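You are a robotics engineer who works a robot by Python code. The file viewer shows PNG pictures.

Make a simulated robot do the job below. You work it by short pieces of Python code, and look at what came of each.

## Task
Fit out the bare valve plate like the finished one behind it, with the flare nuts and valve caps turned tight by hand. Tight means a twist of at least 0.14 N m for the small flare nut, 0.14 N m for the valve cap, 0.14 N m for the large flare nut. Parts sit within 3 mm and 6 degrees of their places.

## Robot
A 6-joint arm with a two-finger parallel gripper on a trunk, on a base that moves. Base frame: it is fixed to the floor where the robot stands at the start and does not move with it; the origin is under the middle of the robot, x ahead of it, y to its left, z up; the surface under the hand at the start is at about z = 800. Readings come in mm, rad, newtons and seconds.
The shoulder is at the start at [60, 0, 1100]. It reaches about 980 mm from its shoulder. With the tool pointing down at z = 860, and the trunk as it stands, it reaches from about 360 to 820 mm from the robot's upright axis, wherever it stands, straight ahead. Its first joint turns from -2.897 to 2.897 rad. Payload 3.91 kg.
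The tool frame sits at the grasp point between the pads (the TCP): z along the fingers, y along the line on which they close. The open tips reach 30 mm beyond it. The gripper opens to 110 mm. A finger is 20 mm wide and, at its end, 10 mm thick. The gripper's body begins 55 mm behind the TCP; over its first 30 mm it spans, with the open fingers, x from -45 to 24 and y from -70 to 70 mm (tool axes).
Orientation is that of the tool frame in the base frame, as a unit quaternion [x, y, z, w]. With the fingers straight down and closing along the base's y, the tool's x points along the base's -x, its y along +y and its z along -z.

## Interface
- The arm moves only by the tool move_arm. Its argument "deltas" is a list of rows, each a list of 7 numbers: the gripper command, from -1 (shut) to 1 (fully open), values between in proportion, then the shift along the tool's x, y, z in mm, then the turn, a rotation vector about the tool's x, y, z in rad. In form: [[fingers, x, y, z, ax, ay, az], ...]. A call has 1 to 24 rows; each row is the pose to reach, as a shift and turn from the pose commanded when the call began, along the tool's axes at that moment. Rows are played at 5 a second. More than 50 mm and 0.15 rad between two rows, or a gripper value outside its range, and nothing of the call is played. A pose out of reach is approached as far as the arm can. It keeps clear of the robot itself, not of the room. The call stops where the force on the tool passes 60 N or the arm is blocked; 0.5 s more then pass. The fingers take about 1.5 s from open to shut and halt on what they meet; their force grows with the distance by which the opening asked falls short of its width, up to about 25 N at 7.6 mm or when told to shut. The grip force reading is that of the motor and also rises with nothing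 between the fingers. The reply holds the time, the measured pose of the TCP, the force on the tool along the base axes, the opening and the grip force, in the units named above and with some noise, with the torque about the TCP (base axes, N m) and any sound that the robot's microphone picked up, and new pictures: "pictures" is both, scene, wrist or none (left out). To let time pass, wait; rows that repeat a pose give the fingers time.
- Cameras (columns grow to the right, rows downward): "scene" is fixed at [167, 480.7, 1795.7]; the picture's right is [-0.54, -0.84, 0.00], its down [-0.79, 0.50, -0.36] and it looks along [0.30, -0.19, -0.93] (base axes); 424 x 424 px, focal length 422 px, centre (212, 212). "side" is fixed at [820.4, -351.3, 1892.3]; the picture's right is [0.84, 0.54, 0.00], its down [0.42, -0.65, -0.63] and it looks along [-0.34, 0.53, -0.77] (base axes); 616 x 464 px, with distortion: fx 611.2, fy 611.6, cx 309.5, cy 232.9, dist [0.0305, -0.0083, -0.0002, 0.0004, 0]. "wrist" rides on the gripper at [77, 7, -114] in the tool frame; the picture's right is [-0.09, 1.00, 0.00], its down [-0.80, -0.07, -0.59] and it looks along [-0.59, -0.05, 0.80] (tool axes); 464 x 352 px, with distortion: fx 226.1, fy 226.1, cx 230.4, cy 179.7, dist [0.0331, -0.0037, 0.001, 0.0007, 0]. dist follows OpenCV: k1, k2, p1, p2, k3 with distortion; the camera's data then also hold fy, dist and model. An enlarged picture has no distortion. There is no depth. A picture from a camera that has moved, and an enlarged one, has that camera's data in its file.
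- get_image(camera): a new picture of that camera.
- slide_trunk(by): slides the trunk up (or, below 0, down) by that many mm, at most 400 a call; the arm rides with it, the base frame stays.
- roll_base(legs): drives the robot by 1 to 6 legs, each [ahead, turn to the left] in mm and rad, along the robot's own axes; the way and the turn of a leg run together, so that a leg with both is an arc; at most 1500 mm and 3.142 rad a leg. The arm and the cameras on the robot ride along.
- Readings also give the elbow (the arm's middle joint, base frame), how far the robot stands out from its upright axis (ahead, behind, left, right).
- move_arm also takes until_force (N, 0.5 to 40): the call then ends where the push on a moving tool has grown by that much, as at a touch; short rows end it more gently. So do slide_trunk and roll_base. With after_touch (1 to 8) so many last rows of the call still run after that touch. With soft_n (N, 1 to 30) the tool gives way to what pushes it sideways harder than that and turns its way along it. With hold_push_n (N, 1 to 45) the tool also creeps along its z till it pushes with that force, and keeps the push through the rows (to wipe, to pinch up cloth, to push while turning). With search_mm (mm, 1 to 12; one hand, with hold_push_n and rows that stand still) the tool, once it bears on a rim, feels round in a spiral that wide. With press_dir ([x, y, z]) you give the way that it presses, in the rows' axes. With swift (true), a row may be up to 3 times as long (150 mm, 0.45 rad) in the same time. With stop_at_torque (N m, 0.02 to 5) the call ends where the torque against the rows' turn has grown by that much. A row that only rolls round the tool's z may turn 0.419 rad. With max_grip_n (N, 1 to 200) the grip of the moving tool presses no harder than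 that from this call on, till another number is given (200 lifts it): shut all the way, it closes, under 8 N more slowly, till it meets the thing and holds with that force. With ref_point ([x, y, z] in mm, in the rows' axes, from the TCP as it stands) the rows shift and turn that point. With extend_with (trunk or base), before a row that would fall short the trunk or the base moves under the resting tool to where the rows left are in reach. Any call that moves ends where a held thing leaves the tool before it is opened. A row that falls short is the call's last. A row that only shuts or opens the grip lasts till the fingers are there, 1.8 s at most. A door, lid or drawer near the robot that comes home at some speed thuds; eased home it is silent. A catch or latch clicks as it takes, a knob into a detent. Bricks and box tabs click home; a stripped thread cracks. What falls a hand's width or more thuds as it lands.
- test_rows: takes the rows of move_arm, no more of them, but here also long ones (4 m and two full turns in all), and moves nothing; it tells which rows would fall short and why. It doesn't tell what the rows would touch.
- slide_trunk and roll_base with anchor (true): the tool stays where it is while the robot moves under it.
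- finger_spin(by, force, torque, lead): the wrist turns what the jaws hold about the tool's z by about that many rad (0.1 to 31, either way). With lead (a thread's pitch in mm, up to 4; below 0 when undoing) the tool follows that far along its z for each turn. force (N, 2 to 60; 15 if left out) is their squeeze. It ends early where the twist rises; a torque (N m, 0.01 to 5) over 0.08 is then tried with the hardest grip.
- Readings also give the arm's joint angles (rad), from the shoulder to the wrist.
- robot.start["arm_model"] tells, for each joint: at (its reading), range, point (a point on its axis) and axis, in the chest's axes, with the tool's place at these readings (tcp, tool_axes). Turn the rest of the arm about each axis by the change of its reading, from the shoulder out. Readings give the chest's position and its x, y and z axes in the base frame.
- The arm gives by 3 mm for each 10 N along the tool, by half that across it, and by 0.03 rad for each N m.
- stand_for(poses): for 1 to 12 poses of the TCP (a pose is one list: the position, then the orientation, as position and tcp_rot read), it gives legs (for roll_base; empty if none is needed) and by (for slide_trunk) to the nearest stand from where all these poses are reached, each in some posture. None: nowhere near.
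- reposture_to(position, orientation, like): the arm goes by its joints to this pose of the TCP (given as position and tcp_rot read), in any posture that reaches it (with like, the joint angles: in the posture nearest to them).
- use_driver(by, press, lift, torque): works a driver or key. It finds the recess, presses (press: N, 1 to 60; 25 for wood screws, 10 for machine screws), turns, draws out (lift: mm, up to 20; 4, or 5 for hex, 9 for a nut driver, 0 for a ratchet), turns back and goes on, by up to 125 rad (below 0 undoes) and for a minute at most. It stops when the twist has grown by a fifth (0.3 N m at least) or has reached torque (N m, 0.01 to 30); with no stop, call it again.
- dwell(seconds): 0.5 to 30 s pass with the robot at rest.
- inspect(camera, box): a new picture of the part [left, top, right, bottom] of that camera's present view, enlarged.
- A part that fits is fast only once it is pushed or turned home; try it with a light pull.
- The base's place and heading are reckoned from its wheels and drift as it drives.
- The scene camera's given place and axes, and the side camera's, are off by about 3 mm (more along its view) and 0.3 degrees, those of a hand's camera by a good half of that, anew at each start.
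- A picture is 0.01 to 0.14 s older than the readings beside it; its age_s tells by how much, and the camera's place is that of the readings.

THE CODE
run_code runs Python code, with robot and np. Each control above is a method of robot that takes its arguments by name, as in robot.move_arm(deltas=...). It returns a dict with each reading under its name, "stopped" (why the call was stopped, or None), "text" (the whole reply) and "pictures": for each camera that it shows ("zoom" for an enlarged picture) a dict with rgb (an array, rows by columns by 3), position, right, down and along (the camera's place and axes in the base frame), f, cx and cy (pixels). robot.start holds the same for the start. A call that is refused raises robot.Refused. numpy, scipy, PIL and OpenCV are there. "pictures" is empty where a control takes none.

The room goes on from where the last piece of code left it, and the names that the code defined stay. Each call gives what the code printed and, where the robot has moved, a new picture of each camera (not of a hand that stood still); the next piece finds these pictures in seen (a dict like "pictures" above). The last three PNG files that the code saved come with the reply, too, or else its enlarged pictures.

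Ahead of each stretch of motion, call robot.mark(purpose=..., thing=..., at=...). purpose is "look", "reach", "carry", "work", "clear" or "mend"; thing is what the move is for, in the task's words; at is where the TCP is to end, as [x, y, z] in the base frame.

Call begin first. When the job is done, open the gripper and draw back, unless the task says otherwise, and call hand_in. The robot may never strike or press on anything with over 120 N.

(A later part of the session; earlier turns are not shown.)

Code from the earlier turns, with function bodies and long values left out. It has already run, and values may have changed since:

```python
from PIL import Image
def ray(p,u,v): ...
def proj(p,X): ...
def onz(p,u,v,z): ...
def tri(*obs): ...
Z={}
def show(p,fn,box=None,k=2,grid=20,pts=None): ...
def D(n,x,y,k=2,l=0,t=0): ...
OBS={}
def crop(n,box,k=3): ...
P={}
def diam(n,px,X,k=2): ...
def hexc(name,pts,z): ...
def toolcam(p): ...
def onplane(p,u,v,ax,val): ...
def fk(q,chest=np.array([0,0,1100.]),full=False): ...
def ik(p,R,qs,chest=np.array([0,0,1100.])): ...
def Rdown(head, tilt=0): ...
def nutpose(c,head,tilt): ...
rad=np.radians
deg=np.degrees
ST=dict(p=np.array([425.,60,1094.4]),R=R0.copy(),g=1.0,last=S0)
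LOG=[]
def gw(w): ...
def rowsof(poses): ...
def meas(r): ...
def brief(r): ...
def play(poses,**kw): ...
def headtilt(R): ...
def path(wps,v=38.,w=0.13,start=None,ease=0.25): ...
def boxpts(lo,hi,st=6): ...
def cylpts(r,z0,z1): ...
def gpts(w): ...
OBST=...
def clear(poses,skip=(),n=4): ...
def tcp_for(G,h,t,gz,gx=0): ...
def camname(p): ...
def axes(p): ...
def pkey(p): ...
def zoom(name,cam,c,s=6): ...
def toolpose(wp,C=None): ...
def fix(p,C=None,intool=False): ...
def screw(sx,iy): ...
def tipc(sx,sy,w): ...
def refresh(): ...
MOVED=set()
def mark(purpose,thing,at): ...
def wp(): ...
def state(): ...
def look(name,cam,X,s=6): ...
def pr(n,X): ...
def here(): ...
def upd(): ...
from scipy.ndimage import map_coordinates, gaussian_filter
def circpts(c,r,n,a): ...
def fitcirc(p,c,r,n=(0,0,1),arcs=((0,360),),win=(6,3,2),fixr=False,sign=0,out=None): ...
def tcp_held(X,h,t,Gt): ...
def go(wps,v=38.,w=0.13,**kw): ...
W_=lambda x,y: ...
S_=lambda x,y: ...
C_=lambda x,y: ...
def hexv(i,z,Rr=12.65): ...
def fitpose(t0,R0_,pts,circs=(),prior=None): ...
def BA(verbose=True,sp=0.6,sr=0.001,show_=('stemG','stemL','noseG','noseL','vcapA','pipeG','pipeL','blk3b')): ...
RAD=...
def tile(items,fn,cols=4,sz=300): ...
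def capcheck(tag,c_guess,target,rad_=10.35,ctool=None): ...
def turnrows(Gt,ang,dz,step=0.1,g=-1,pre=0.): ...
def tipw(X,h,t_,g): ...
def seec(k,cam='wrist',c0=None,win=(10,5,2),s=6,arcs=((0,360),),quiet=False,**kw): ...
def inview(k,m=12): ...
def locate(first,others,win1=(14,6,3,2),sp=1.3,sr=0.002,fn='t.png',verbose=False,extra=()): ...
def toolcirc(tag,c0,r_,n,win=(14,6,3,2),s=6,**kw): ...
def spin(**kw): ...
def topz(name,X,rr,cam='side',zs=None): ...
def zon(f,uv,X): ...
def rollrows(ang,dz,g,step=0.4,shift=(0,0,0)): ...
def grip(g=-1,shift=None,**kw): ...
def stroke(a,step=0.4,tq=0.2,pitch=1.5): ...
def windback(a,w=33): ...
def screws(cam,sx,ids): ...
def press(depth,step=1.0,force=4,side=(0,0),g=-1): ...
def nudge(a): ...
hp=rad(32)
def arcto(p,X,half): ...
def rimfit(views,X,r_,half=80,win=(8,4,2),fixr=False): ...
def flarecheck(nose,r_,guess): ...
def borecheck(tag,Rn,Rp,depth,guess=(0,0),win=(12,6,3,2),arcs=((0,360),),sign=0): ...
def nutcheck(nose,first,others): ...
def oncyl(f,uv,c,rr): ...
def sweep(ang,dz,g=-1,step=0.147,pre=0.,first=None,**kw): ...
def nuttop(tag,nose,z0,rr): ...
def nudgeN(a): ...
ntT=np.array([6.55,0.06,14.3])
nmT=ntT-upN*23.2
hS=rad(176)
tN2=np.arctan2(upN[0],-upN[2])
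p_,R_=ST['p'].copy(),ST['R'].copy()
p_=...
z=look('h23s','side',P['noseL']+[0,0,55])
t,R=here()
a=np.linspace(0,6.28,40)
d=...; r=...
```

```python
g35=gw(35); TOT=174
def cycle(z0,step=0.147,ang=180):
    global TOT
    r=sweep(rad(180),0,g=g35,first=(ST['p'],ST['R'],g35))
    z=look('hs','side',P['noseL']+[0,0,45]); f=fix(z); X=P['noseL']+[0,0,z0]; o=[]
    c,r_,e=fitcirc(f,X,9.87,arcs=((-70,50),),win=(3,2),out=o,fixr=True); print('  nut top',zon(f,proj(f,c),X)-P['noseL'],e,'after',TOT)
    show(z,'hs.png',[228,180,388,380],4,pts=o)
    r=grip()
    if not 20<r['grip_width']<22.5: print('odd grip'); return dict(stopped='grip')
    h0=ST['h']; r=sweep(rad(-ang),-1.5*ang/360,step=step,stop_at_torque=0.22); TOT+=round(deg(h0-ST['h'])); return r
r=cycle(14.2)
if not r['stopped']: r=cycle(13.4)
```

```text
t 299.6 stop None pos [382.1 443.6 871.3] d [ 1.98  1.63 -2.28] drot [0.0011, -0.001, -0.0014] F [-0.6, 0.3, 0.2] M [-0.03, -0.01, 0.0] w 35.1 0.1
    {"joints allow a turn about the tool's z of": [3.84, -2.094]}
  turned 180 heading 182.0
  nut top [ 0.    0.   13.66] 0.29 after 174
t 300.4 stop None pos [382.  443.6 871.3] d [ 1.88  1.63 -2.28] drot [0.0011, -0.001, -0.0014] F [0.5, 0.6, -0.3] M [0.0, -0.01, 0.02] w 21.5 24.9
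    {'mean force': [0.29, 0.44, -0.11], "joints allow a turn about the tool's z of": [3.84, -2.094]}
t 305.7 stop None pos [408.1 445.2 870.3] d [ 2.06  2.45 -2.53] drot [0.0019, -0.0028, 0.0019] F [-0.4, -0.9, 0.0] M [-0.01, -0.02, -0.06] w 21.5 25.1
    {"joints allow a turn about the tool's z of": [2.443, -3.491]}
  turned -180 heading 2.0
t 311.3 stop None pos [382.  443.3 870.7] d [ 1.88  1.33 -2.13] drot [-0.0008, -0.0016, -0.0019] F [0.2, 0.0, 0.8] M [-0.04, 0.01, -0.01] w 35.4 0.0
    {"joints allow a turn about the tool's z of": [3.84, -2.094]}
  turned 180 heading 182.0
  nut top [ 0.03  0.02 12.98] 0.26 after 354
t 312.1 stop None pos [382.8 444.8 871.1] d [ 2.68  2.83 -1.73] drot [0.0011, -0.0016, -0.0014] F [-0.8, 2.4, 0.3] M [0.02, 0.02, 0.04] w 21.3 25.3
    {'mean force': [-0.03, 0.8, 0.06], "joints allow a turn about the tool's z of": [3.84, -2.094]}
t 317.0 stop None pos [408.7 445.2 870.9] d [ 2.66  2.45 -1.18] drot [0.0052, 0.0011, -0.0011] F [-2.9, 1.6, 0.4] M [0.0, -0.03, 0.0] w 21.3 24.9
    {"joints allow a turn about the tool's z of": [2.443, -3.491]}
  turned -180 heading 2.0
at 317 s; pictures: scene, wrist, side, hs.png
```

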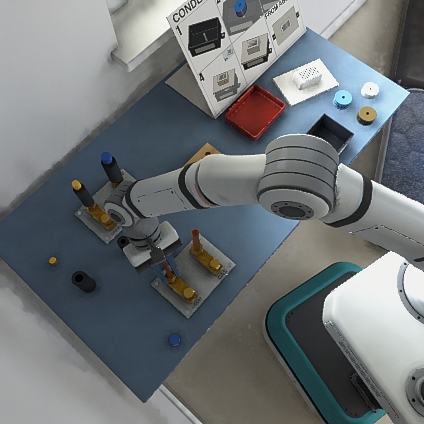

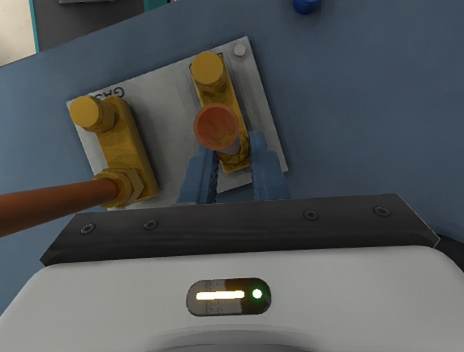

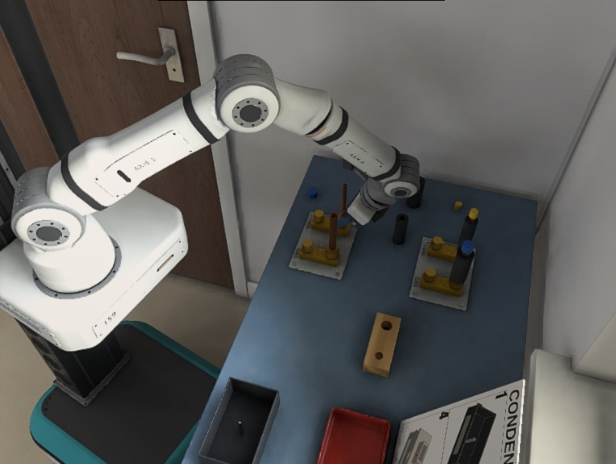

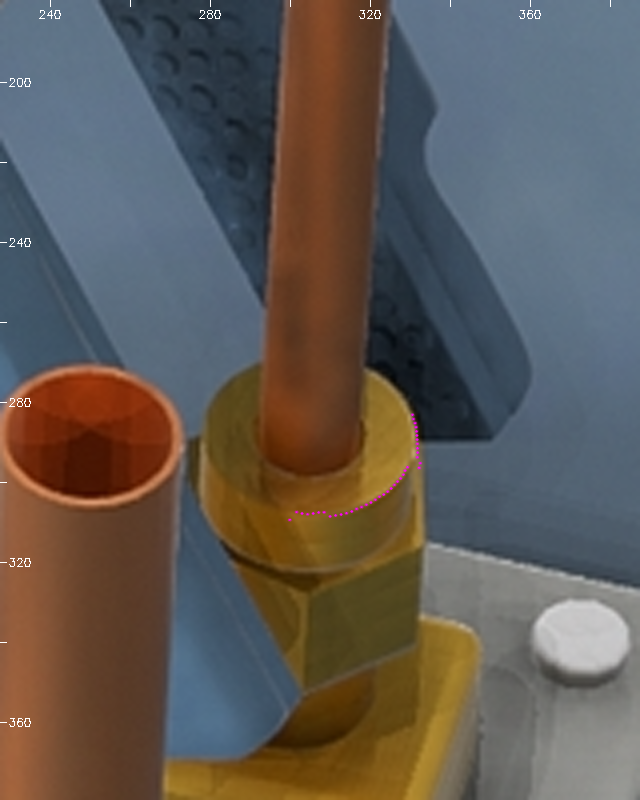

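```python
for z0 in (12.3,11.5,10.8):
    r=cycle(z0)
    if r['stopped']: break
print(TOT)
```

```text
t 322.7 stop None pos [382.8 443.3 869.9] d [ 2.68  1.33 -2.18] drot [-0.0018, -0.0035, 0.0019] F [0.6, -0.1, 0.3] M [0.03, 0.0, 0.01] w 35.4 0.0
    {"joints allow a turn about the tool's z of": [3.84, -2.094]}
  turned 180 heading 182.0
  nut top [ 0.02  0.01 12.24] 0.28 after 534
t 323.5 stop None pos [382.4 444.9 869.4] d [ 2.28  2.93 -2.68] drot [-0.0013, -0.0035, 0.0] F [-0.2, 1.1, -0.2] M [0.04, 0.02, 0.01] w 21.4 25.3
    {'mean force': [-0.62, 0.57, 0.07], "joints allow a turn about the tool's z of": [3.84, -2.094]}
t 328.4 stop None pos [407.9 445.9 869.5] d [ 1.86  3.15 -1.83] drot [0.0028, -0.0008, -0.0025] F [-1.7, 2.3, 0.1] M [0.01, 0.01, 0.03] w 21.4 24.7
    {"joints allow a turn about the tool's z of": [2.443, -3.491]}
  turned -180 heading 2.0
t 334.0 stop None pos [382.6 444.2 870.2] d [ 2.48  2.23 -1.13] drot [0.0015, -0.0035, 0.0049] F [0.3, 0.1, -0.2] M [0.02, 0.0, -0.02] w 35.4 0.1
    {"joints allow a turn about the tool's z of": [3.84, -2.094]}
  turned 180 heading 182.0
  nut top [-0.01 -0.01 11.36] 0.39 after 714
t 335.0 stop None pos [382.6 444.6 870.2] d [ 2.48  2.63 -1.13] drot [0.0034, -0.0034, 0.0055] F [0.2, 2.7, 0.2] M [0.02, 0.0, 0.04] w 21.3 25.0
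    {'mean force': [0.26, 0.72, -0.08], "joints allow a turn about the tool's z of": [3.84, -2.094]}
t 339.9 stop None pos [408.2 444.6 869.6] d [ 2.16  1.85 -0.98] drot [0.0047, -0.0008, -0.003] F [-3.5, 1.5, 0.9] M [0.02, -0.02, 0.02] w 21.3 25.6
    {"joints allow a turn about the tool's z of": [2.443, -3.491]}
  turned -180 heading 2.0
t 345.5 stop None pos [382.1 444.  869. ] d [ 1.98  2.03 -1.58] drot [0.0026, -0.0073, 0.0011] F [-0.7, -0.3, 0.1] M [-0.02, -0.01, 0.0] w 35.1 0.1
    {"joints allow a turn about the tool's z of": [3.84, -2.094]}
  turned 180 heading 182.0
  nut top [ 0.04  0.02 10.73] 0.25 after 894
t 346.2 stop None pos [382.2 444.4 868.8] d [ 2.08  2.43 -1.78] drot [0.0012, -0.0054, -0.0014] F [0.4, 1.3, 0.4] M [0.0, 0.01, 0.03] w 21.2 25.0
    {'mean force': [-0.14, 0.18, -0.22], "joints allow a turn about the tool's z of": [3.84, -2.094]}
t 351.1 stop None pos [407.8 444.1 868.8] d [ 1.76  1.35 -1.03] drot [0.0033, 0.0011, -0.0006] F [-4.1, 0.6, 0.6] M [0.0, -0.01, -0.01] w 21.2 25.0
    {"joints allow a turn about the tool's z of": [2.443, -3.491]}
  turned -180 heading 2.0
1074
at 351 s; pictures: scene, wrist, side, hs.png
```

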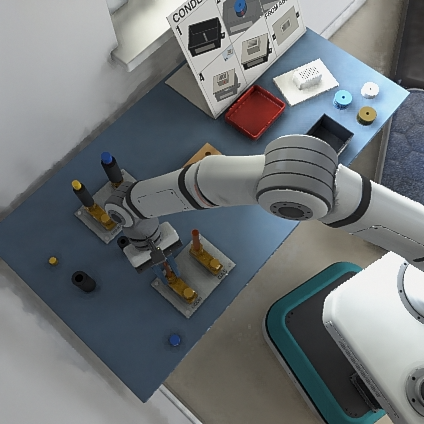

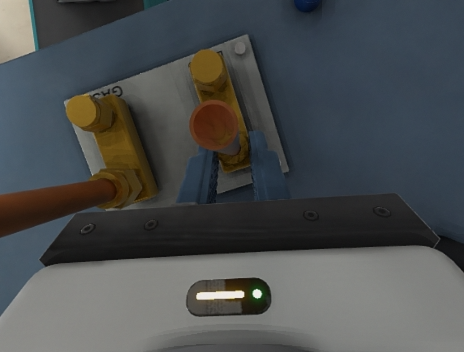

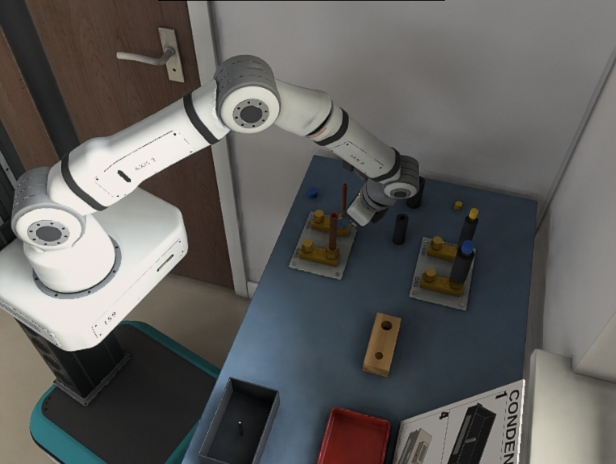

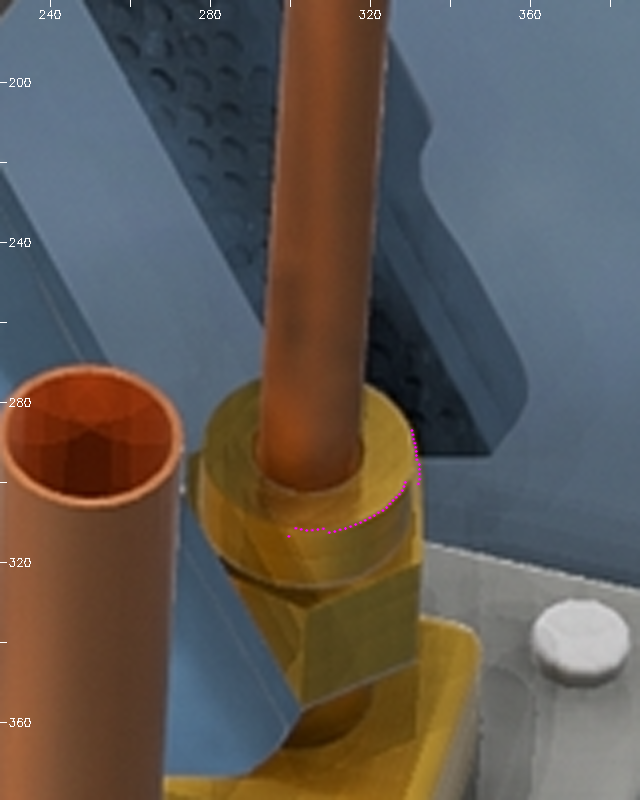

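```python
r=cycle(10.0,ang=140)
if not r['stopped']:
    h0=ST['h']; r=sweep(rad(-52),-0.2,step=0.075,stop_at_torque=0.2); TOT+=round(deg(h0-ST['h']))
print(TOT)
```

```text
t 356.8 stop None pos [382.2 443.7 867.3] d [ 2.08  1.73 -2.53] drot [-0.0037, -0.0036, 0.0014] F [0.5, -0.2, 0.0] M [-0.01, 0.03, 0.01] w 35.2 0.0
    {"joints allow a turn about the tool's z of": [3.84, -2.094]}
  turned 180 heading 182.0
  nut top [ 0.04  0.02 10.04] 0.37 after 1074
t 357.5 stop None pos [382.8 444.3 869.2] d [ 2.68  2.33 -0.63] drot [-0.0018, -0.0035, 0.0019] F [1.0, -0.4, 1.8] M [-0.02, -0.02, 0.01] w 21.5 25.0
    {'mean force': [-0.07, -0.02, 0.55], "joints allow a turn about the tool's z of": [3.84, -2.094]}
t 361.4 stop None pos [404.9 453.1 868. ] d [ 2.15  2.11 -1.25] drot [0.0022, -0.0007, 0.0026] F [-1.9, -0.7, 1.6] M [0.19, 0.09, -0.01] w 21.5 24.9
    {"joints allow a turn about the tool's z of": [2.793, -3.142]}
  turned -140 heading 42.0
t 364.5 stop stopped in row 12: the torque grew by the amount asked; the commanded pose is now the measured one pos [408.2 445.1 868.3] d [0. 0. 0.] drot [0.0, 0.0, 0.0] F [-1.7, 0.4, -0.3] M [0.02, 0.01, 0.0] w 21.5 24.8
    {"joints allow a turn about the tool's z of": [2.443, -3.491], 'stopped in row 12': 'the torque grew by the amount asked; the commanded pose is now the measured one'}
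  turned -40 heading 1.6
1254
at 364 s; pictures: scene, wrist, side, hs.png
```

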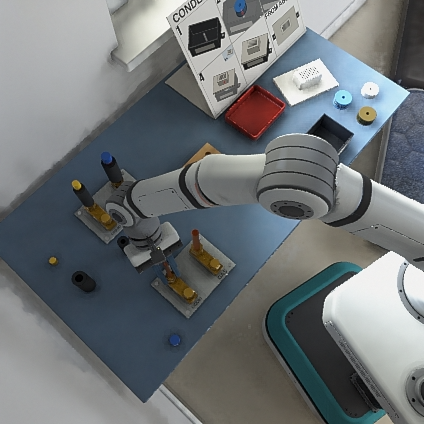

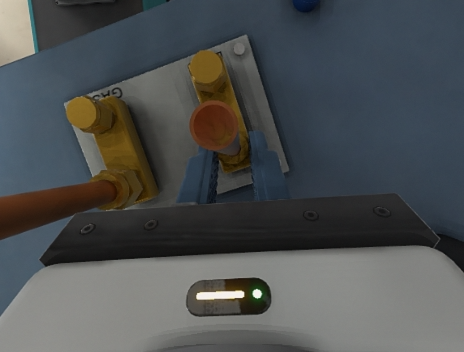

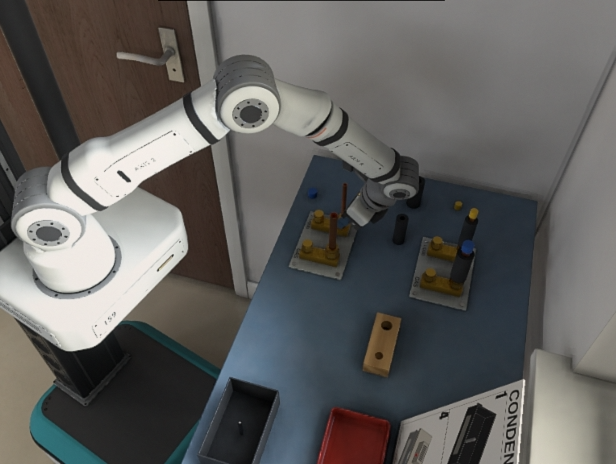

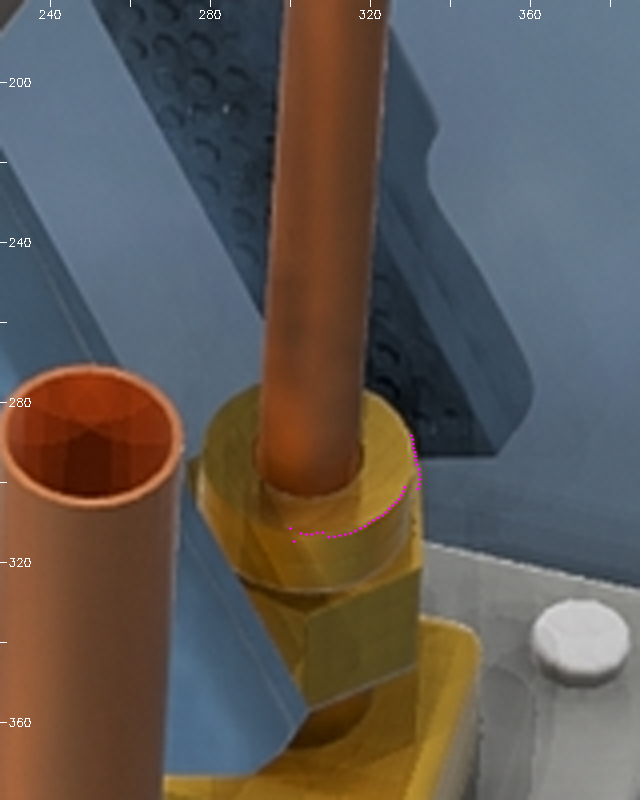

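```python
m=nudgeN(0.017)
for i in range(3):
    if m>=0.22: break
    m=nudgeN(0.01)
```

```text
t 365.8 stop None pos [408.2 444.9 868.3] d [-0.    0.02  0.  ] drot [-0.0018, 0.0, 0.003] F [-1.2, -0.2, 4.5] M [-0.03, 0.0, 0.01] w 21.5 25.1
    {'mean force': [-0.64, -0.1, 1.2], "joints allow a turn about the tool's z of": [2.443, -3.491]}
twist about the nut axis 0.009
t 366.5 stop None pos [408.2 444.8 868.3] d [-0.    0.05  0.  ] drot [0.0005, 0.002, 0.0061] F [-1.8, 0.4, 4.0] M [-0.02, 0.01, 0.01] w 21.5 24.8
    {'mean force': [-1.23, 0.02, 3.85], "joints allow a turn about the tool's z of": [2.443, -3.491]}
twist about the nut axis 0.01
t 367.2 stop None pos [408.2 444.6 868.3] d [ 0.   -0.02  0.  ] drot [0.0001, 0.002, -0.0004] F [-1.9, -0.2, 3.9] M [-0.01, -0.01, 0.05] w 21.5 24.5
    {'mean force': [-1.29, -0.07, 3.0], "joints allow a turn about the tool's z of": [2.443, -3.491]}
twist about the nut axis 0.049
t 367.9 stop None pos [408.3 445.1 868.5] d [0.11 0.61 0.2 ] drot [-0.001, 0.0039, 0.0058] F [-0.4, -0.5, 3.8] M [0.02, 0.04, -0.01] w 21.5 25.0
    {'mean force': [-1.01, -0.18, 3.15], "joints allow a turn about the tool's z of": [2.443, -3.491]}
twist about the nut axis -0.013
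at 368 s; pictures: scene, wrist, side
```

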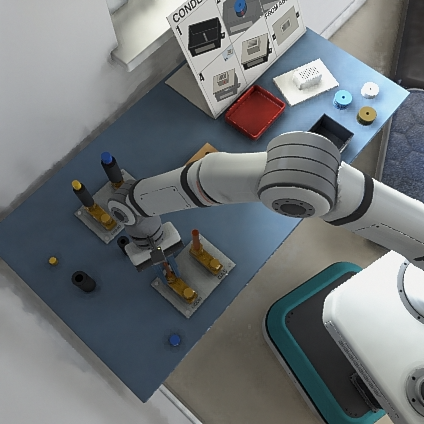

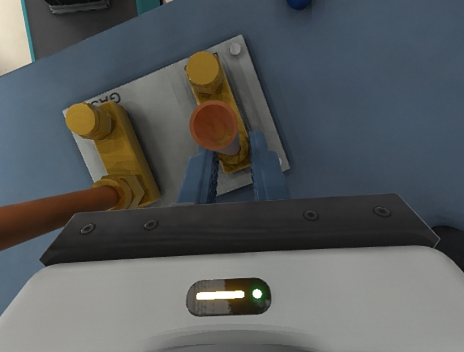

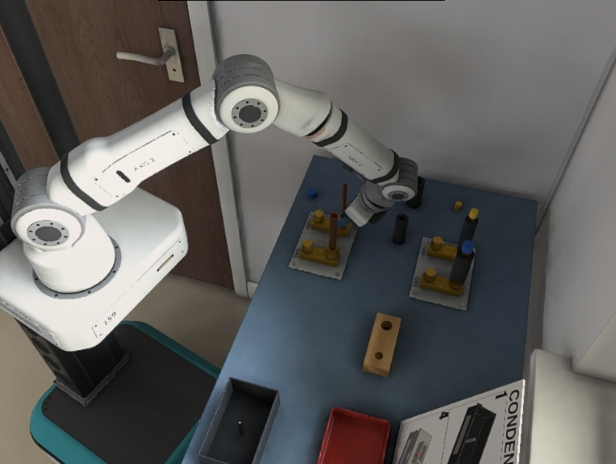

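```python
print(deg(ST['h']))
r=play(turnrows(nmT,-0.19,0,0.012),stop_at_torque=0.2); ST['h']=headtilt(ST['R'])[0]; print(deg(ST['h']))
```

```text
-1.0855950642588064
t 368.9 stop stopped in row 3: the torque grew by the amount asked; the commanded pose is now the measured one pos [408.3 445.  868.5] d [0. 0. 0.] drot [0.0, 0.0, 0.0] F [0.0, -0.8, 0.5] M [0.02, 0.02, 0.0] w 21.5 25.3
    {"joints allow a turn about the tool's z of": [2.443, -3.491], 'stopped in row 3': 'the torque grew by the amount asked; the commanded pose is now the measured one'}
-1.115894412273897
at 369 s; pictures: scene, wrist, side
```

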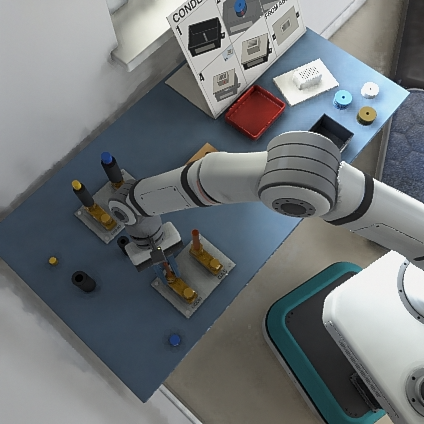

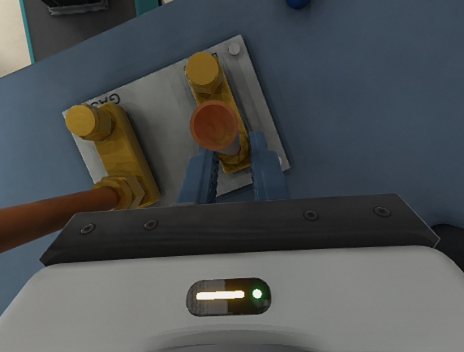

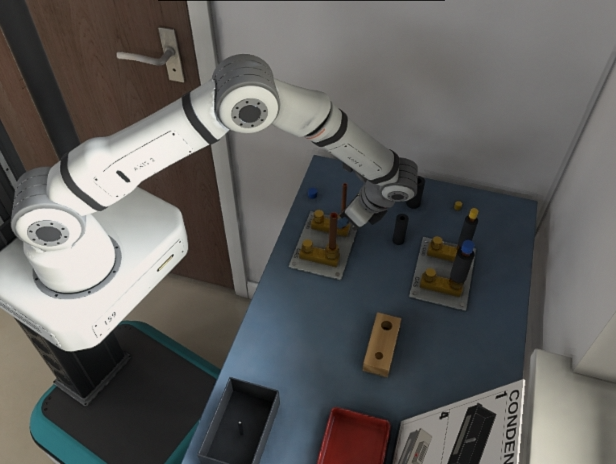

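```python
m=nudgeN(0.018)
if m<0.21: m=nudgeN(max(0.005,(0.27-m)/16))
print(ST['last']['joint angles'])
```

```text
t 369.6 stop None pos [408.3 444.8 868.5] d [0.01 0.03 0.  ] drot [0.001, 0.0005, -0.001] F [-0.2, -1.2, 0.7] M [-0.02, -0.02, 0.04] w 21.5 25.2
    {'mean force': [0.16, -0.33, 0.72], "joints allow a turn about the tool's z of": [2.443, -3.491]}
twist about the nut axis 0.036
t 370.3 stop None pos [408.3 444.7 868.5] d [0.02 0.12 0.  ] drot [0.0008, 0.0006, 0.0054] F [-0.5, -0.1, 0.9] M [-0.02, 0.04, -0.06] w 21.5 24.5
    {'mean force': [-0.25, -0.76, 0.8], "joints allow a turn about the tool's z of": [2.443, -3.491]}
twist about the nut axis -0.07
[-0.77, 0.979, 0.0, 1.422, 0.422, 1.164, 0.562]
at 370 s; pictures: scene, wrist, side
```

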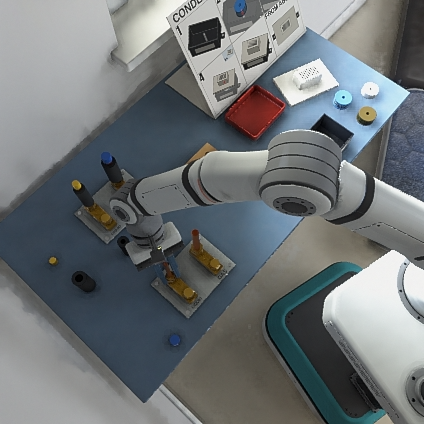

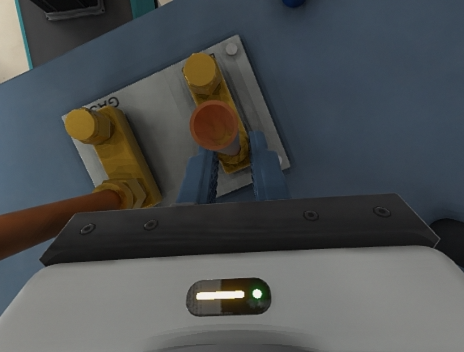

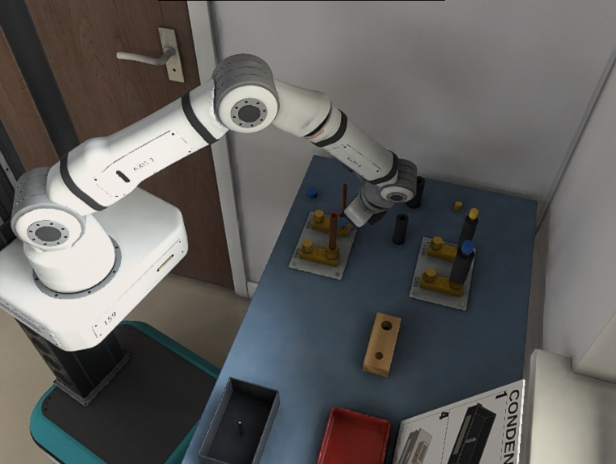

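```python
print([ (l[2]['time_s'],[k for k in l[2] if 'sound' in k or 'heard' in k or 'mic' in k]) for l in LOG if any('sound' in k or 'heard' in k or 'mic' in k for k in l[2])])
a0=zoom('n0','wrist',(236,155),6); s0=look('n0s','side',P['noseL']+[0,0,5]); c0=look('n0c','scene',P['noseL']+[0,0,5])
m=nudgeN(0.025)
a1=zoom('n1','wrist',(236,155),6); s1=look('n1s','side',P['noseL']+[0,0,5])
Image.fromarray(np.hstack([show(a0,None,[150,60,400,330],2.5),show(a1,None,[150,60,400,330],2.5)])).save('n.png')
Image.fromarray(np.hstack([show(s0,None,[248,171,368,291],5),show(s1,None,[248,171,368,291],5)])).save('ns.png')
```

```text
[]
t 371.0 stop None pos [407.8 443.  868.8] d [-0.46 -1.25  0.3 ] drot [-0.0004, 0.0006, 0.0038] F [0.3, 0.9, 1.3] M [0.02, 0.03, 0.08] w 21.5 25.2
    {'mean force': [-0.31, -0.05, 1.09], "joints allow a turn about the tool's z of": [2.443, -3.491]}
twist about the nut axis 0.079
at 371 s; pictures: scene, wrist, side, n.png, ns.png
```

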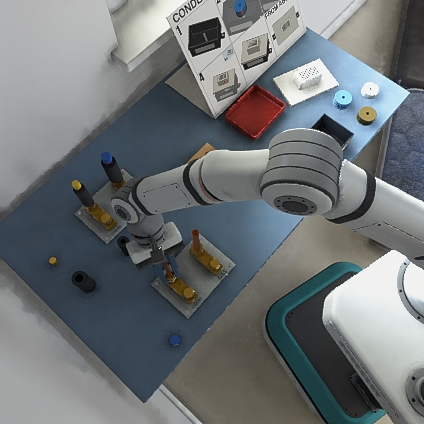

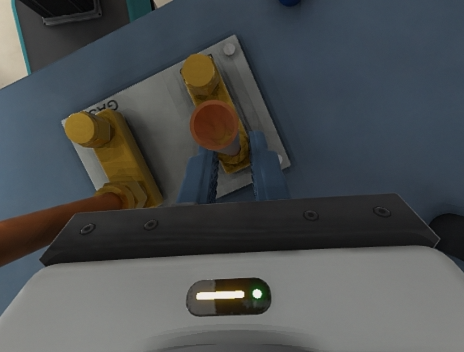

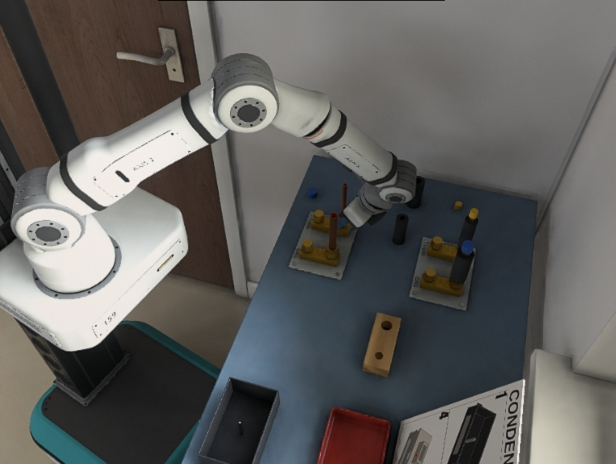

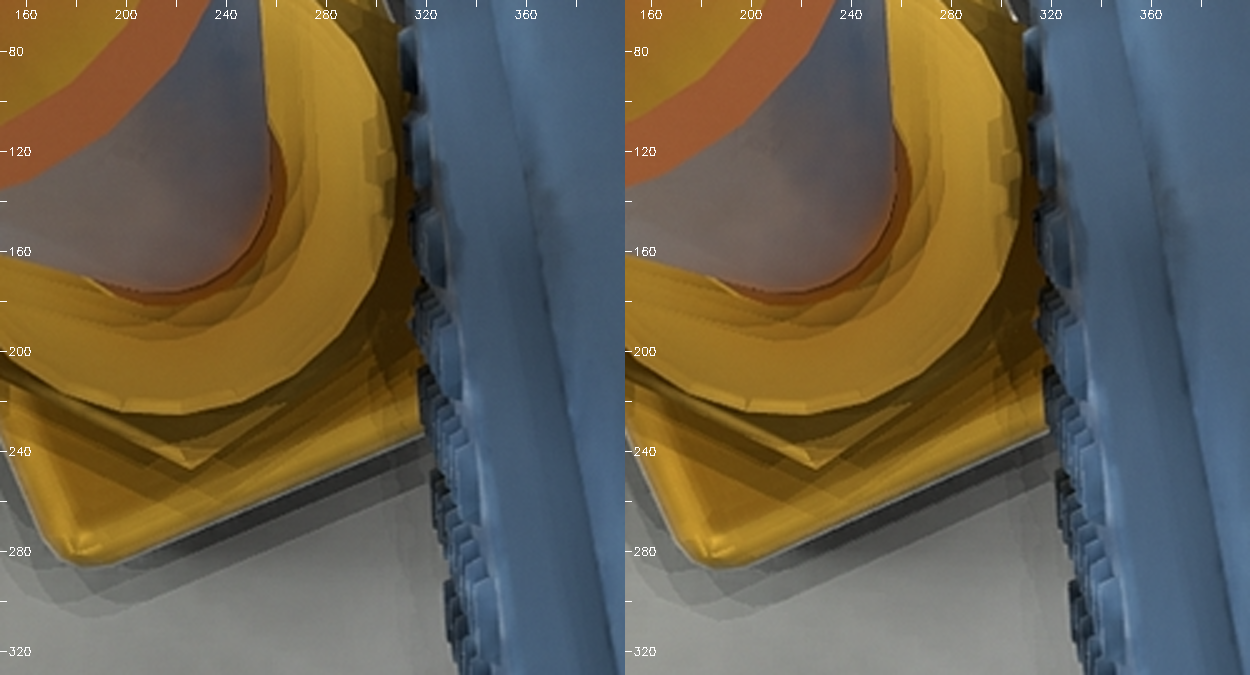

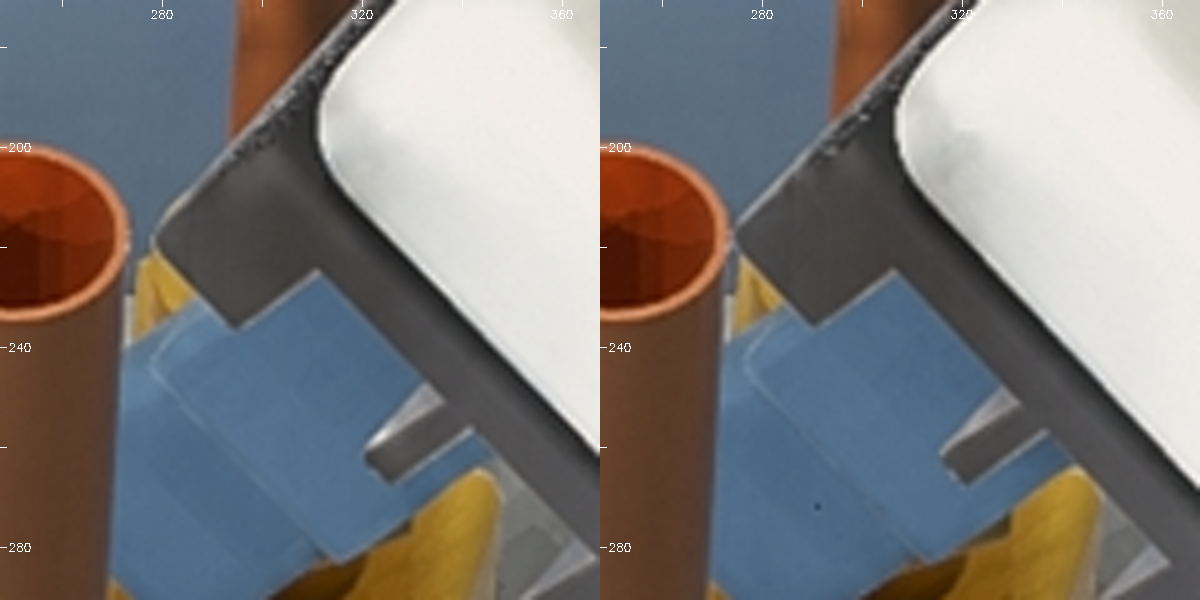

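```python
for i in range(5):
    m=nudgeN(0.025 if m<0.12 else 0.012)
    if m>0.22: break
print(deg(ST['h']))
```

```text
t 371.7 stop None pos [407.7 442.8 868.8] d [-0.52 -1.13  0.3 ] drot [0.0022, 0.0005, 0.0156] F [-0.8, 0.8, 0.4] M [0.06, -0.04, 0.37] w 21.5 24.7
    {'mean force': [-0.17, 0.96, 0.63], "joints allow a turn about the tool's z of": [2.269, -3.491]}
twist about the nut axis 0.382
-5.850610963980289
at 372 s; pictures: scene, wrist, side
```

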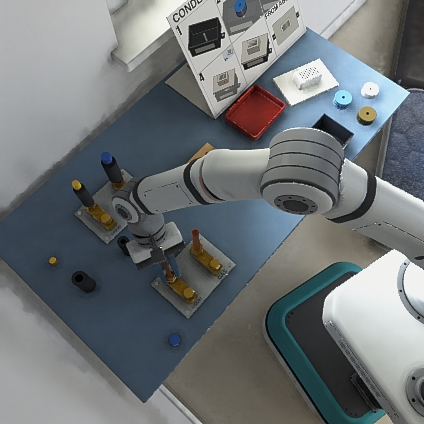

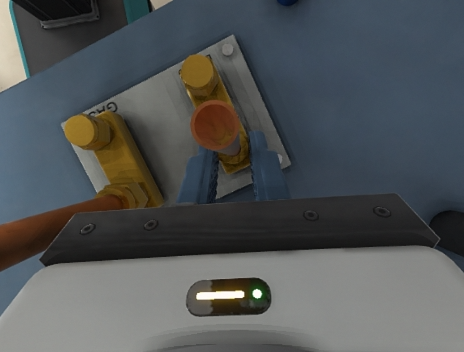

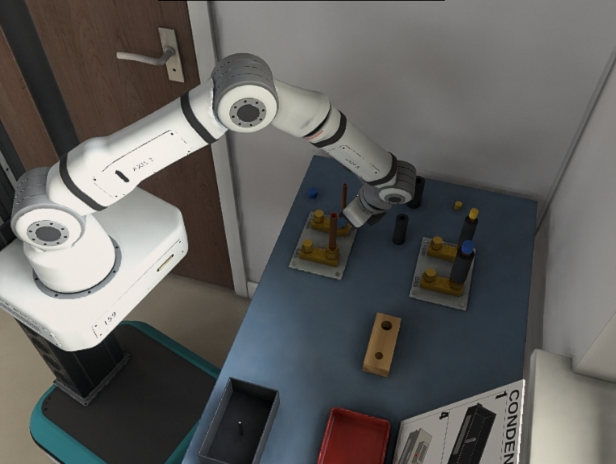

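```python
OBST['noseL']=(P['noseL']+[0,0,9.5],12.7); MOVED.add('noseL'); refresh()
sL_=P['slvL'].copy(); p_=ST['p'].copy(); back=-ST['R'][:,2]; h0=ST['h']; t0_=headtilt(ST['R'])[1]; g46=gw(46)
wps=[(p_+back*45,h0,t0_,g35),(p_+back*85+[8,10,0],h0+0.15,rad(23),g46),(sL_+[-14,-10,68],rad(24),rad(5),g46),(sL_+[0,0,45],hp,0,g46)]
ST['g']=g35
ps=[(ST['p'],ST['R'],g35)]+path(wps,v=22,w=0.125); print(len(ps),clear(ps[2:],skip=['noseL']))
mark('clear','small flare nut',wps[0][0]); mark('reach','thin sleeve',sL_)
r=play(ps); ST['h']=hp
RAD.update(slvL=5.55,slvG=8.66)
k,ob,it=seec('slvL',win=(12,6,3,2),sign=1)
if ob: OBS[k].append(ob)
t,R=locate([],['capL','rLf','capG','slvG'],extra=[it])
print('world d',P['slvL']-t,np.round(R[:,2],4).tolist())
```

```text
13 [('fing:pipeL2', 12.7), ('body:pipeG2', 17.2), ('fing:slvL', 17.8), ('body:pipeL2', 25.7)]
t 375.8 stop None pos [516.4 496.4 921.7] d [ 0.28  1.18 -1.3 ] drot [-0.0006, 0.0019, -0.0016] F [0.6, -0.5, 0.7] M [0.05, 0.0, 0.01] w 46.0 0.2
    {"joints allow a turn about the tool's z of": [2.618, -3.142]}
slvL wrist [0.28 1.24] 5.72 0.12 
world d [  0.28   0.9  -44.88] [-0.0016, -0.0012, -1.0]
at 376 s; pictures: scene, wrist, side, t.png
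```

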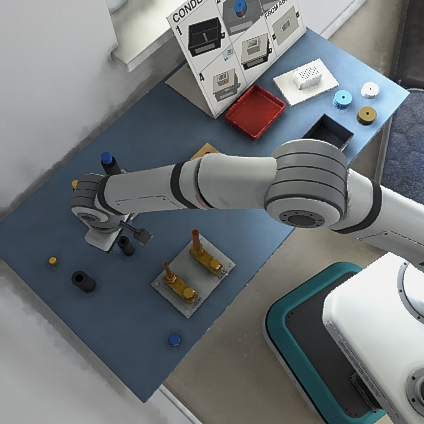

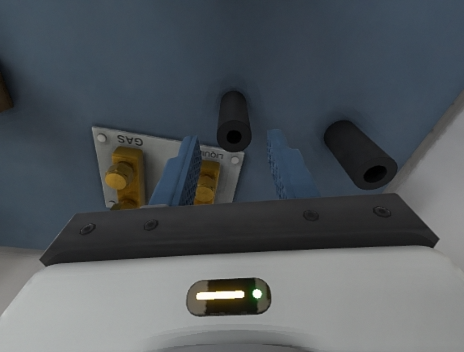

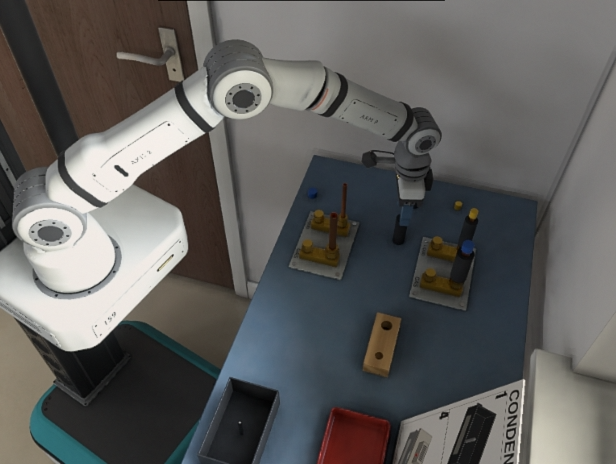

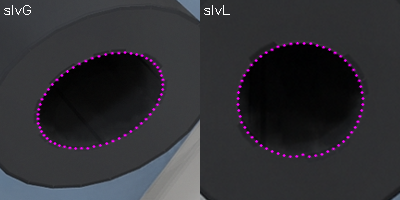

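```python
d=P['slvL']-t
wps=[(ST['p']+[d[0],d[1],-18],hp,0,gw(40)),(ST['p']+d,hp,0,gw(36))]
print(clear(path(wps,v=14),skip=['slvL']))
r=go(wps,v=14)
r=grip(max_grip_n=14)
cs,c,e,it=toolcirc('k0',np.array([0,0,0.]),5.7,(0,0,-1),win=(12,5,3,2),sign=1); print(cs,c,e)
```

```text
[('body:pipeL2', 40.8), ('fing:table', 48.1), ('fing:f_capL', 52.8), ('body:slvL', 55.1)]
t 377.5 stop None pos [515.6 495.3 877.4] d [-0.8  -0.82 -0.72] drot [-0.0006, 0.0019, -0.0016] F [-0.6, -0.5, -0.6] M [0.0, 0.01, 0.04] w 36.9 0.0
    {"joints allow a turn about the tool's z of": [2.618, -3.142]}
t 378.4 stop None pos [515.6 495.  877.8] d [-0.8  -1.12 -0.32] drot [-0.0011, 0.0038, -0.0016] F [0.2, -0.6, 0.4] M [0.02, 0.01, 0.04] w 26.8 12.2
    {'mean force': [-0.04, 0.05, 0.21], "joints allow a turn about the tool's z of": [2.618, -3.142]}
[-0.38 -0.03  1.08] [0.33 0.02 0.  ] 0.15
at 378 s; pictures: scene, wrist, side, 1094_zoom.png
```

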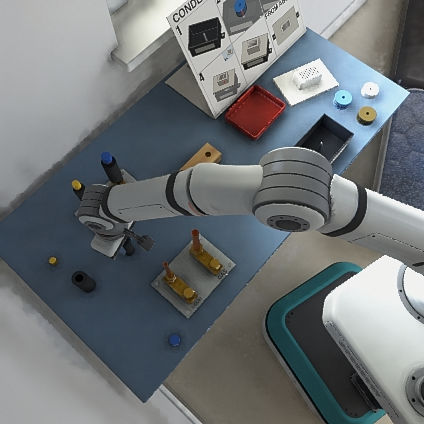

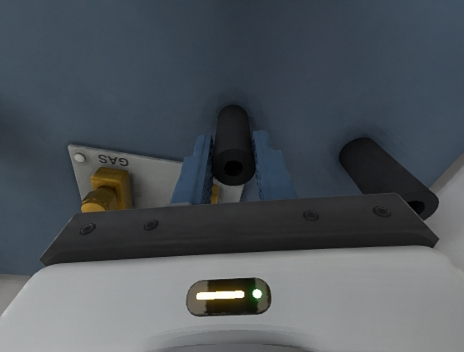

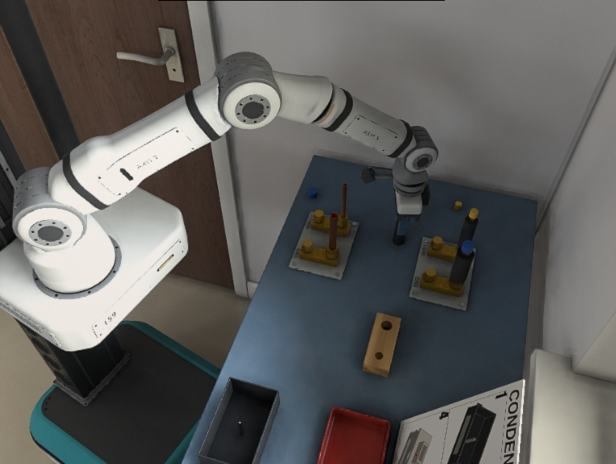

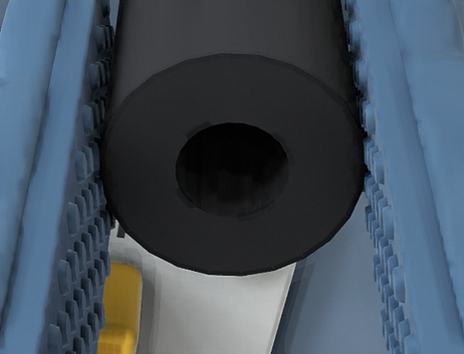

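```python
MOVED.add('slvL'); OBST.pop('slvL'); p_=ST['p'].copy(); tL=P['topL'].copy()
hov=tL+[0,0,78.5+10]
wps=[(p_+[-3,-1,50],hp,0,-1),(np.array([480,480,1030.]),hp,0,-1),(hov+[28,12,16],hp,0,-1),(hov,hp,0,-1)]
ps=path(wps,v=24); print(len(ps),np.array([a-[0,0,78.5]-tL for a,b,c in ps[-7:]]))
mark('carry','thin sleeve',P['noseL']+[0,0,88])
r=go(wps,v=24)
def slvcheck(top,Ro,Rp,Lz,first,others,half=90):
    t,R=locate(first,others,win1=(10,5,3,2),fn=None); X=t+R@Lz
    a=look('fa','wrist',X); s=look('fs','side',X+[0,0,0])
    fl,e,its=rimfit([(a,None),(s,None)],X,Ro,half,win=(6,3,2)); print('rim - pipe top',fl-P[top],e,'via tool',X-P[top],'in tool',R.T@(fl-t),'axis',np.round(R[:,2],4).tolist())
    aa=np.linspace(0,6.28,40)
    Image.fromarray(np.hstack([show(a,None,[112,26,352,326],2,0,pts=its[0][1]+list(pr('fa',circpts(P[top],Rp,(0,0,1),aa)[0]))),show(s,None,[208,111,408,411],2,0,pts=its[1][1]+list(pr('fs',circpts(P[top],Rp,(0,0,1),aa)[0])))])).save('t2.png'); print([i[2] for i in its]); return fl-P[top],R.T@(fl-t)
d,Lz=slvcheck('topL',13.45,4.73,np.array([0,0,78.9]),['capL','capG'],['rLn','rGn','rLf','blue'])
```

```text
14 [[ 86.09  36.59 -12.62]
 [ 72.32  30.64   3.41]
 [ 55.75  23.67  16.08]
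 [ 37.12  15.86  24.66]
 [ 17.35   7.45  23.21]
 [  5.43   2.34  14.94]
 [  0.     0.    10.  ]]
t 381.7 stop None pos [ 396.2  444.4 1049.1] d [-0.06 -0.06 -0.06] drot [-0.0006, 0.0019, -0.0011] F [-0.2, 0.2, 0.9] M [0.02, 0.01, 0.0] w 26.3 11.7
    {"joints allow a turn about the tool's z of": [2.618, -3.316]}
capL wrist [ 1.08 -0.53] 10.46 0.21 
capG wrist [ 1.09 -0.3 ] 10.62 0.57 
rim - pipe top [ 1.34 -0.42 10.19] [0.36, 0.36] via tool [ 0.73 -0.65 11.19] in tool [-0.65 -0.12 79.9 ] axis [-0.0026, -0.0031, -1.0]
['r13.40 e0.22', 'r13.33 e0.12']
at 382 s; pictures: scene, wrist, side, t2.png
```

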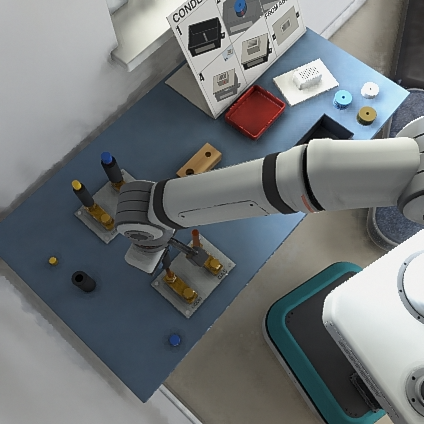

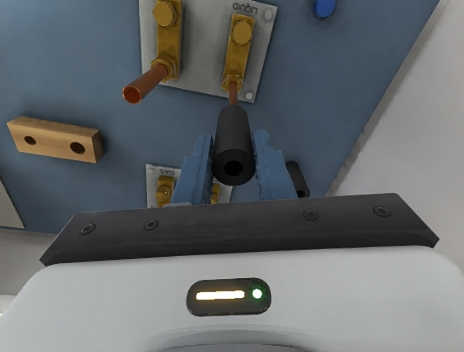

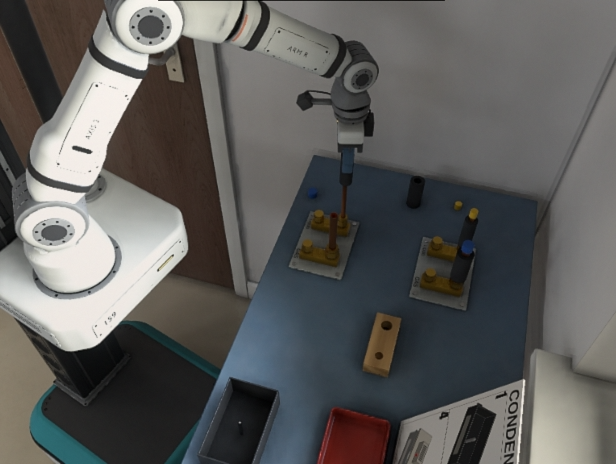

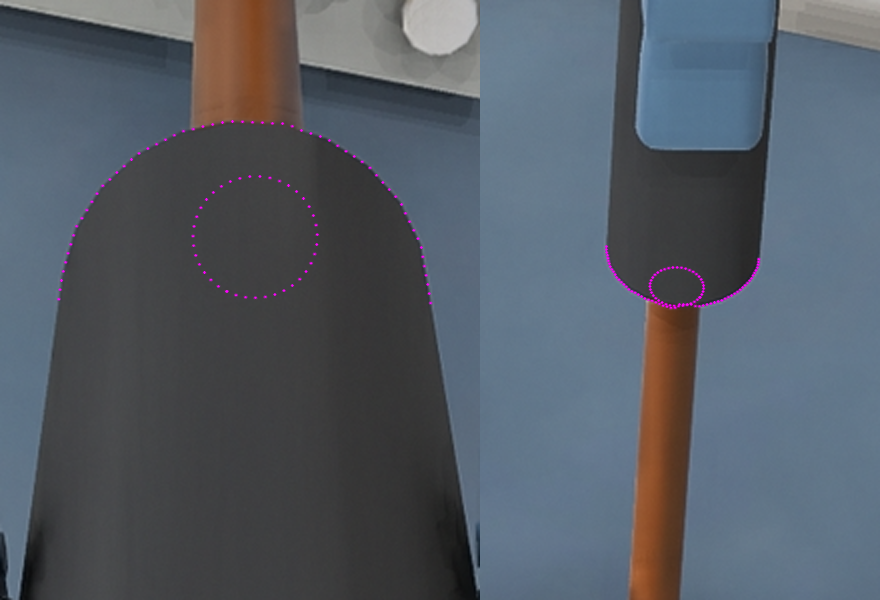

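```python
def silh(z,X,r_,zs,W=7):
    """sideways miss (mm) of an upright cylinder through X from its outline; returns the unit side vector and the miss"""
    f=fix(z); im=gaussian_filter(z['rgb'].astype(float),(0.7,0.7,0)); v=X-f['position']; v[2]=0; D_=np.linalg.norm(v); v/=D_; s=np.array([-v[1],v[0],0]); out=[];E=[]
    for zz in zs:
        m=[]
        for sg in (1,-1):
            k=r_/np.sqrt(1-(r_/D_)**2); ss=np.arange(-1.8,1.81,0.03); Q=proj(f,np.array([X[0],X[1],zz])+np.outer(sg*k+ss,s))
            V=np.stack([map_coordinates(im[...,c],[Q[:,1],Q[:,0]],order=1,mode='nearest') for c in range(3)],-1); G=np.linalg.norm(V[10:]-V[:-10],axis=1); j=G.argmax()
            lo,hi=max(j-10,0),j+11; w_=np.maximum(G[lo:hi]-0.5*G[j],0)+1e-9; m.append((w_*ss[5:-5][lo:hi]).sum()/w_.sum()); E.append(Q[j+5])
        out.append([(m[0]+m[1])/2,(m[0]-m[1])/2])
    out=np.median(out,0); return s,out[0],out[1]
def pipexy(top,r_,za,zs_):
    A=[];b=[]
    for z,zs in ((Z['fa'],za),(Z['fs'],zs_)):
        s,m,dr=silh(z,P[top].copy(),r_,P[top][2]-np.array(zs)); A.append(s[:2]); b.append(m); print('  miss',round(m,2),'dr',round(dr,2))
    return np.linalg.solve(A,b)
pp=pipexy('topL',4.73,np.arange(35,55,2.),np.arange(14,34,2.)); print(pp,'rim - pipe',d[:2]-pp)
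```

```text
miss -0.48 dr 0.03
  miss 0.25 dr -0.2
[ 0.01 -0.54] rim - pipe [1.33 0.13]
at 382 s; pictures: none, as the robot has not moved
```

```python
OBS.pop('topL'); P['topL']=P['topL']+[pp[0],pp[1]*0.8,0]
r=go([(ST['p']+[-1.3,-0.1,-8.2],hp,0,-1)],v=5)
d,Lz=slvcheck('topL',13.4,4.73,Lz,['capL','capG'],['rLn','rGn','rLf','blue'])
pp=pipexy('topL',4.73,np.arange(45,65,2.),np.arange(20,40,2.)); e=d[:2]-pp; print('rim - pipe',e)
def slide(e,total,force=5):
    p_,R_=ST['p'].copy(),ST['R'].copy(); z0=ST['last']['position'][2]
    dz=np.r_[0.7,2,4.5,np.linspace(9,total-9,17),total-6,total-3.5,total-1.5,total+2]
    r=play([(p_+[-e[0],-e[1],-x],R_,-1) for x in dz],until_force=force); went=z0-r['position'][2]
    if r['stopped'] and "row's line" in r['stopped']: ST['p']=p_+[-e[0],-e[1],-went]; ST['R']=R_
    print('  went down',round(went,1),'of',round(total,1)); return r,went
if np.hypot(*e)<1.0:
    r,went=slide(e*0.8,d[2]+P['topL'][2]-(P['noseL'][2]+9.4))
```

```text
t 383.0 stop None pos [ 395.   445.  1041.8] d [0.04 0.64 0.84] drot [0.0, 0.0, -0.0016] F [0.1, 0.6, -0.4] M [0.02, 0.01, -0.02] w 26.3 12.3
    {"joints allow a turn about the tool's z of": [2.618, -3.316]}
capL wrist [1.02 1.53] 10.43 0.26 
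capG wrist [0.83 2.08] 10.56 0.67 
rim - pipe top [-0.14 -1.01  2.79] [0.26, 0.26] via tool [-0.06 -1.01  2.34] in tool [-0.58 -0.08 79.45] axis [-0.0017, -0.0023, -1.0]
['r13.47 e0.20', 'r13.35 e0.08']
  miss -0.1 dr -0.0
  miss 0.04 dr -0.17
rim - pipe [-0.15 -0.9 ]
t 389.1 stop stopped in row 24: the force on the tool changed by as much as was asked; the commanded pose now lies on the row's line, as far along as the tool got pos [394.1 443.3 936.6] d [0. 0. 0.] drot [0.0, 0.0, 0.0] F [0.5, 0.3, 1.6] M [-0.03, -0.01, -0.03] w 26.3 11.9
    {"joints allow a turn about the tool's z of": [2.618, -3.316], 'stopped in row 24': "the force on the tool changed by as much as was asked; the commanded pose now lies on the row's line, as far along as the tool got"}
  went down 105.2 of 104.6
at 389 s; pictures: scene, wrist, side, t2.png
```

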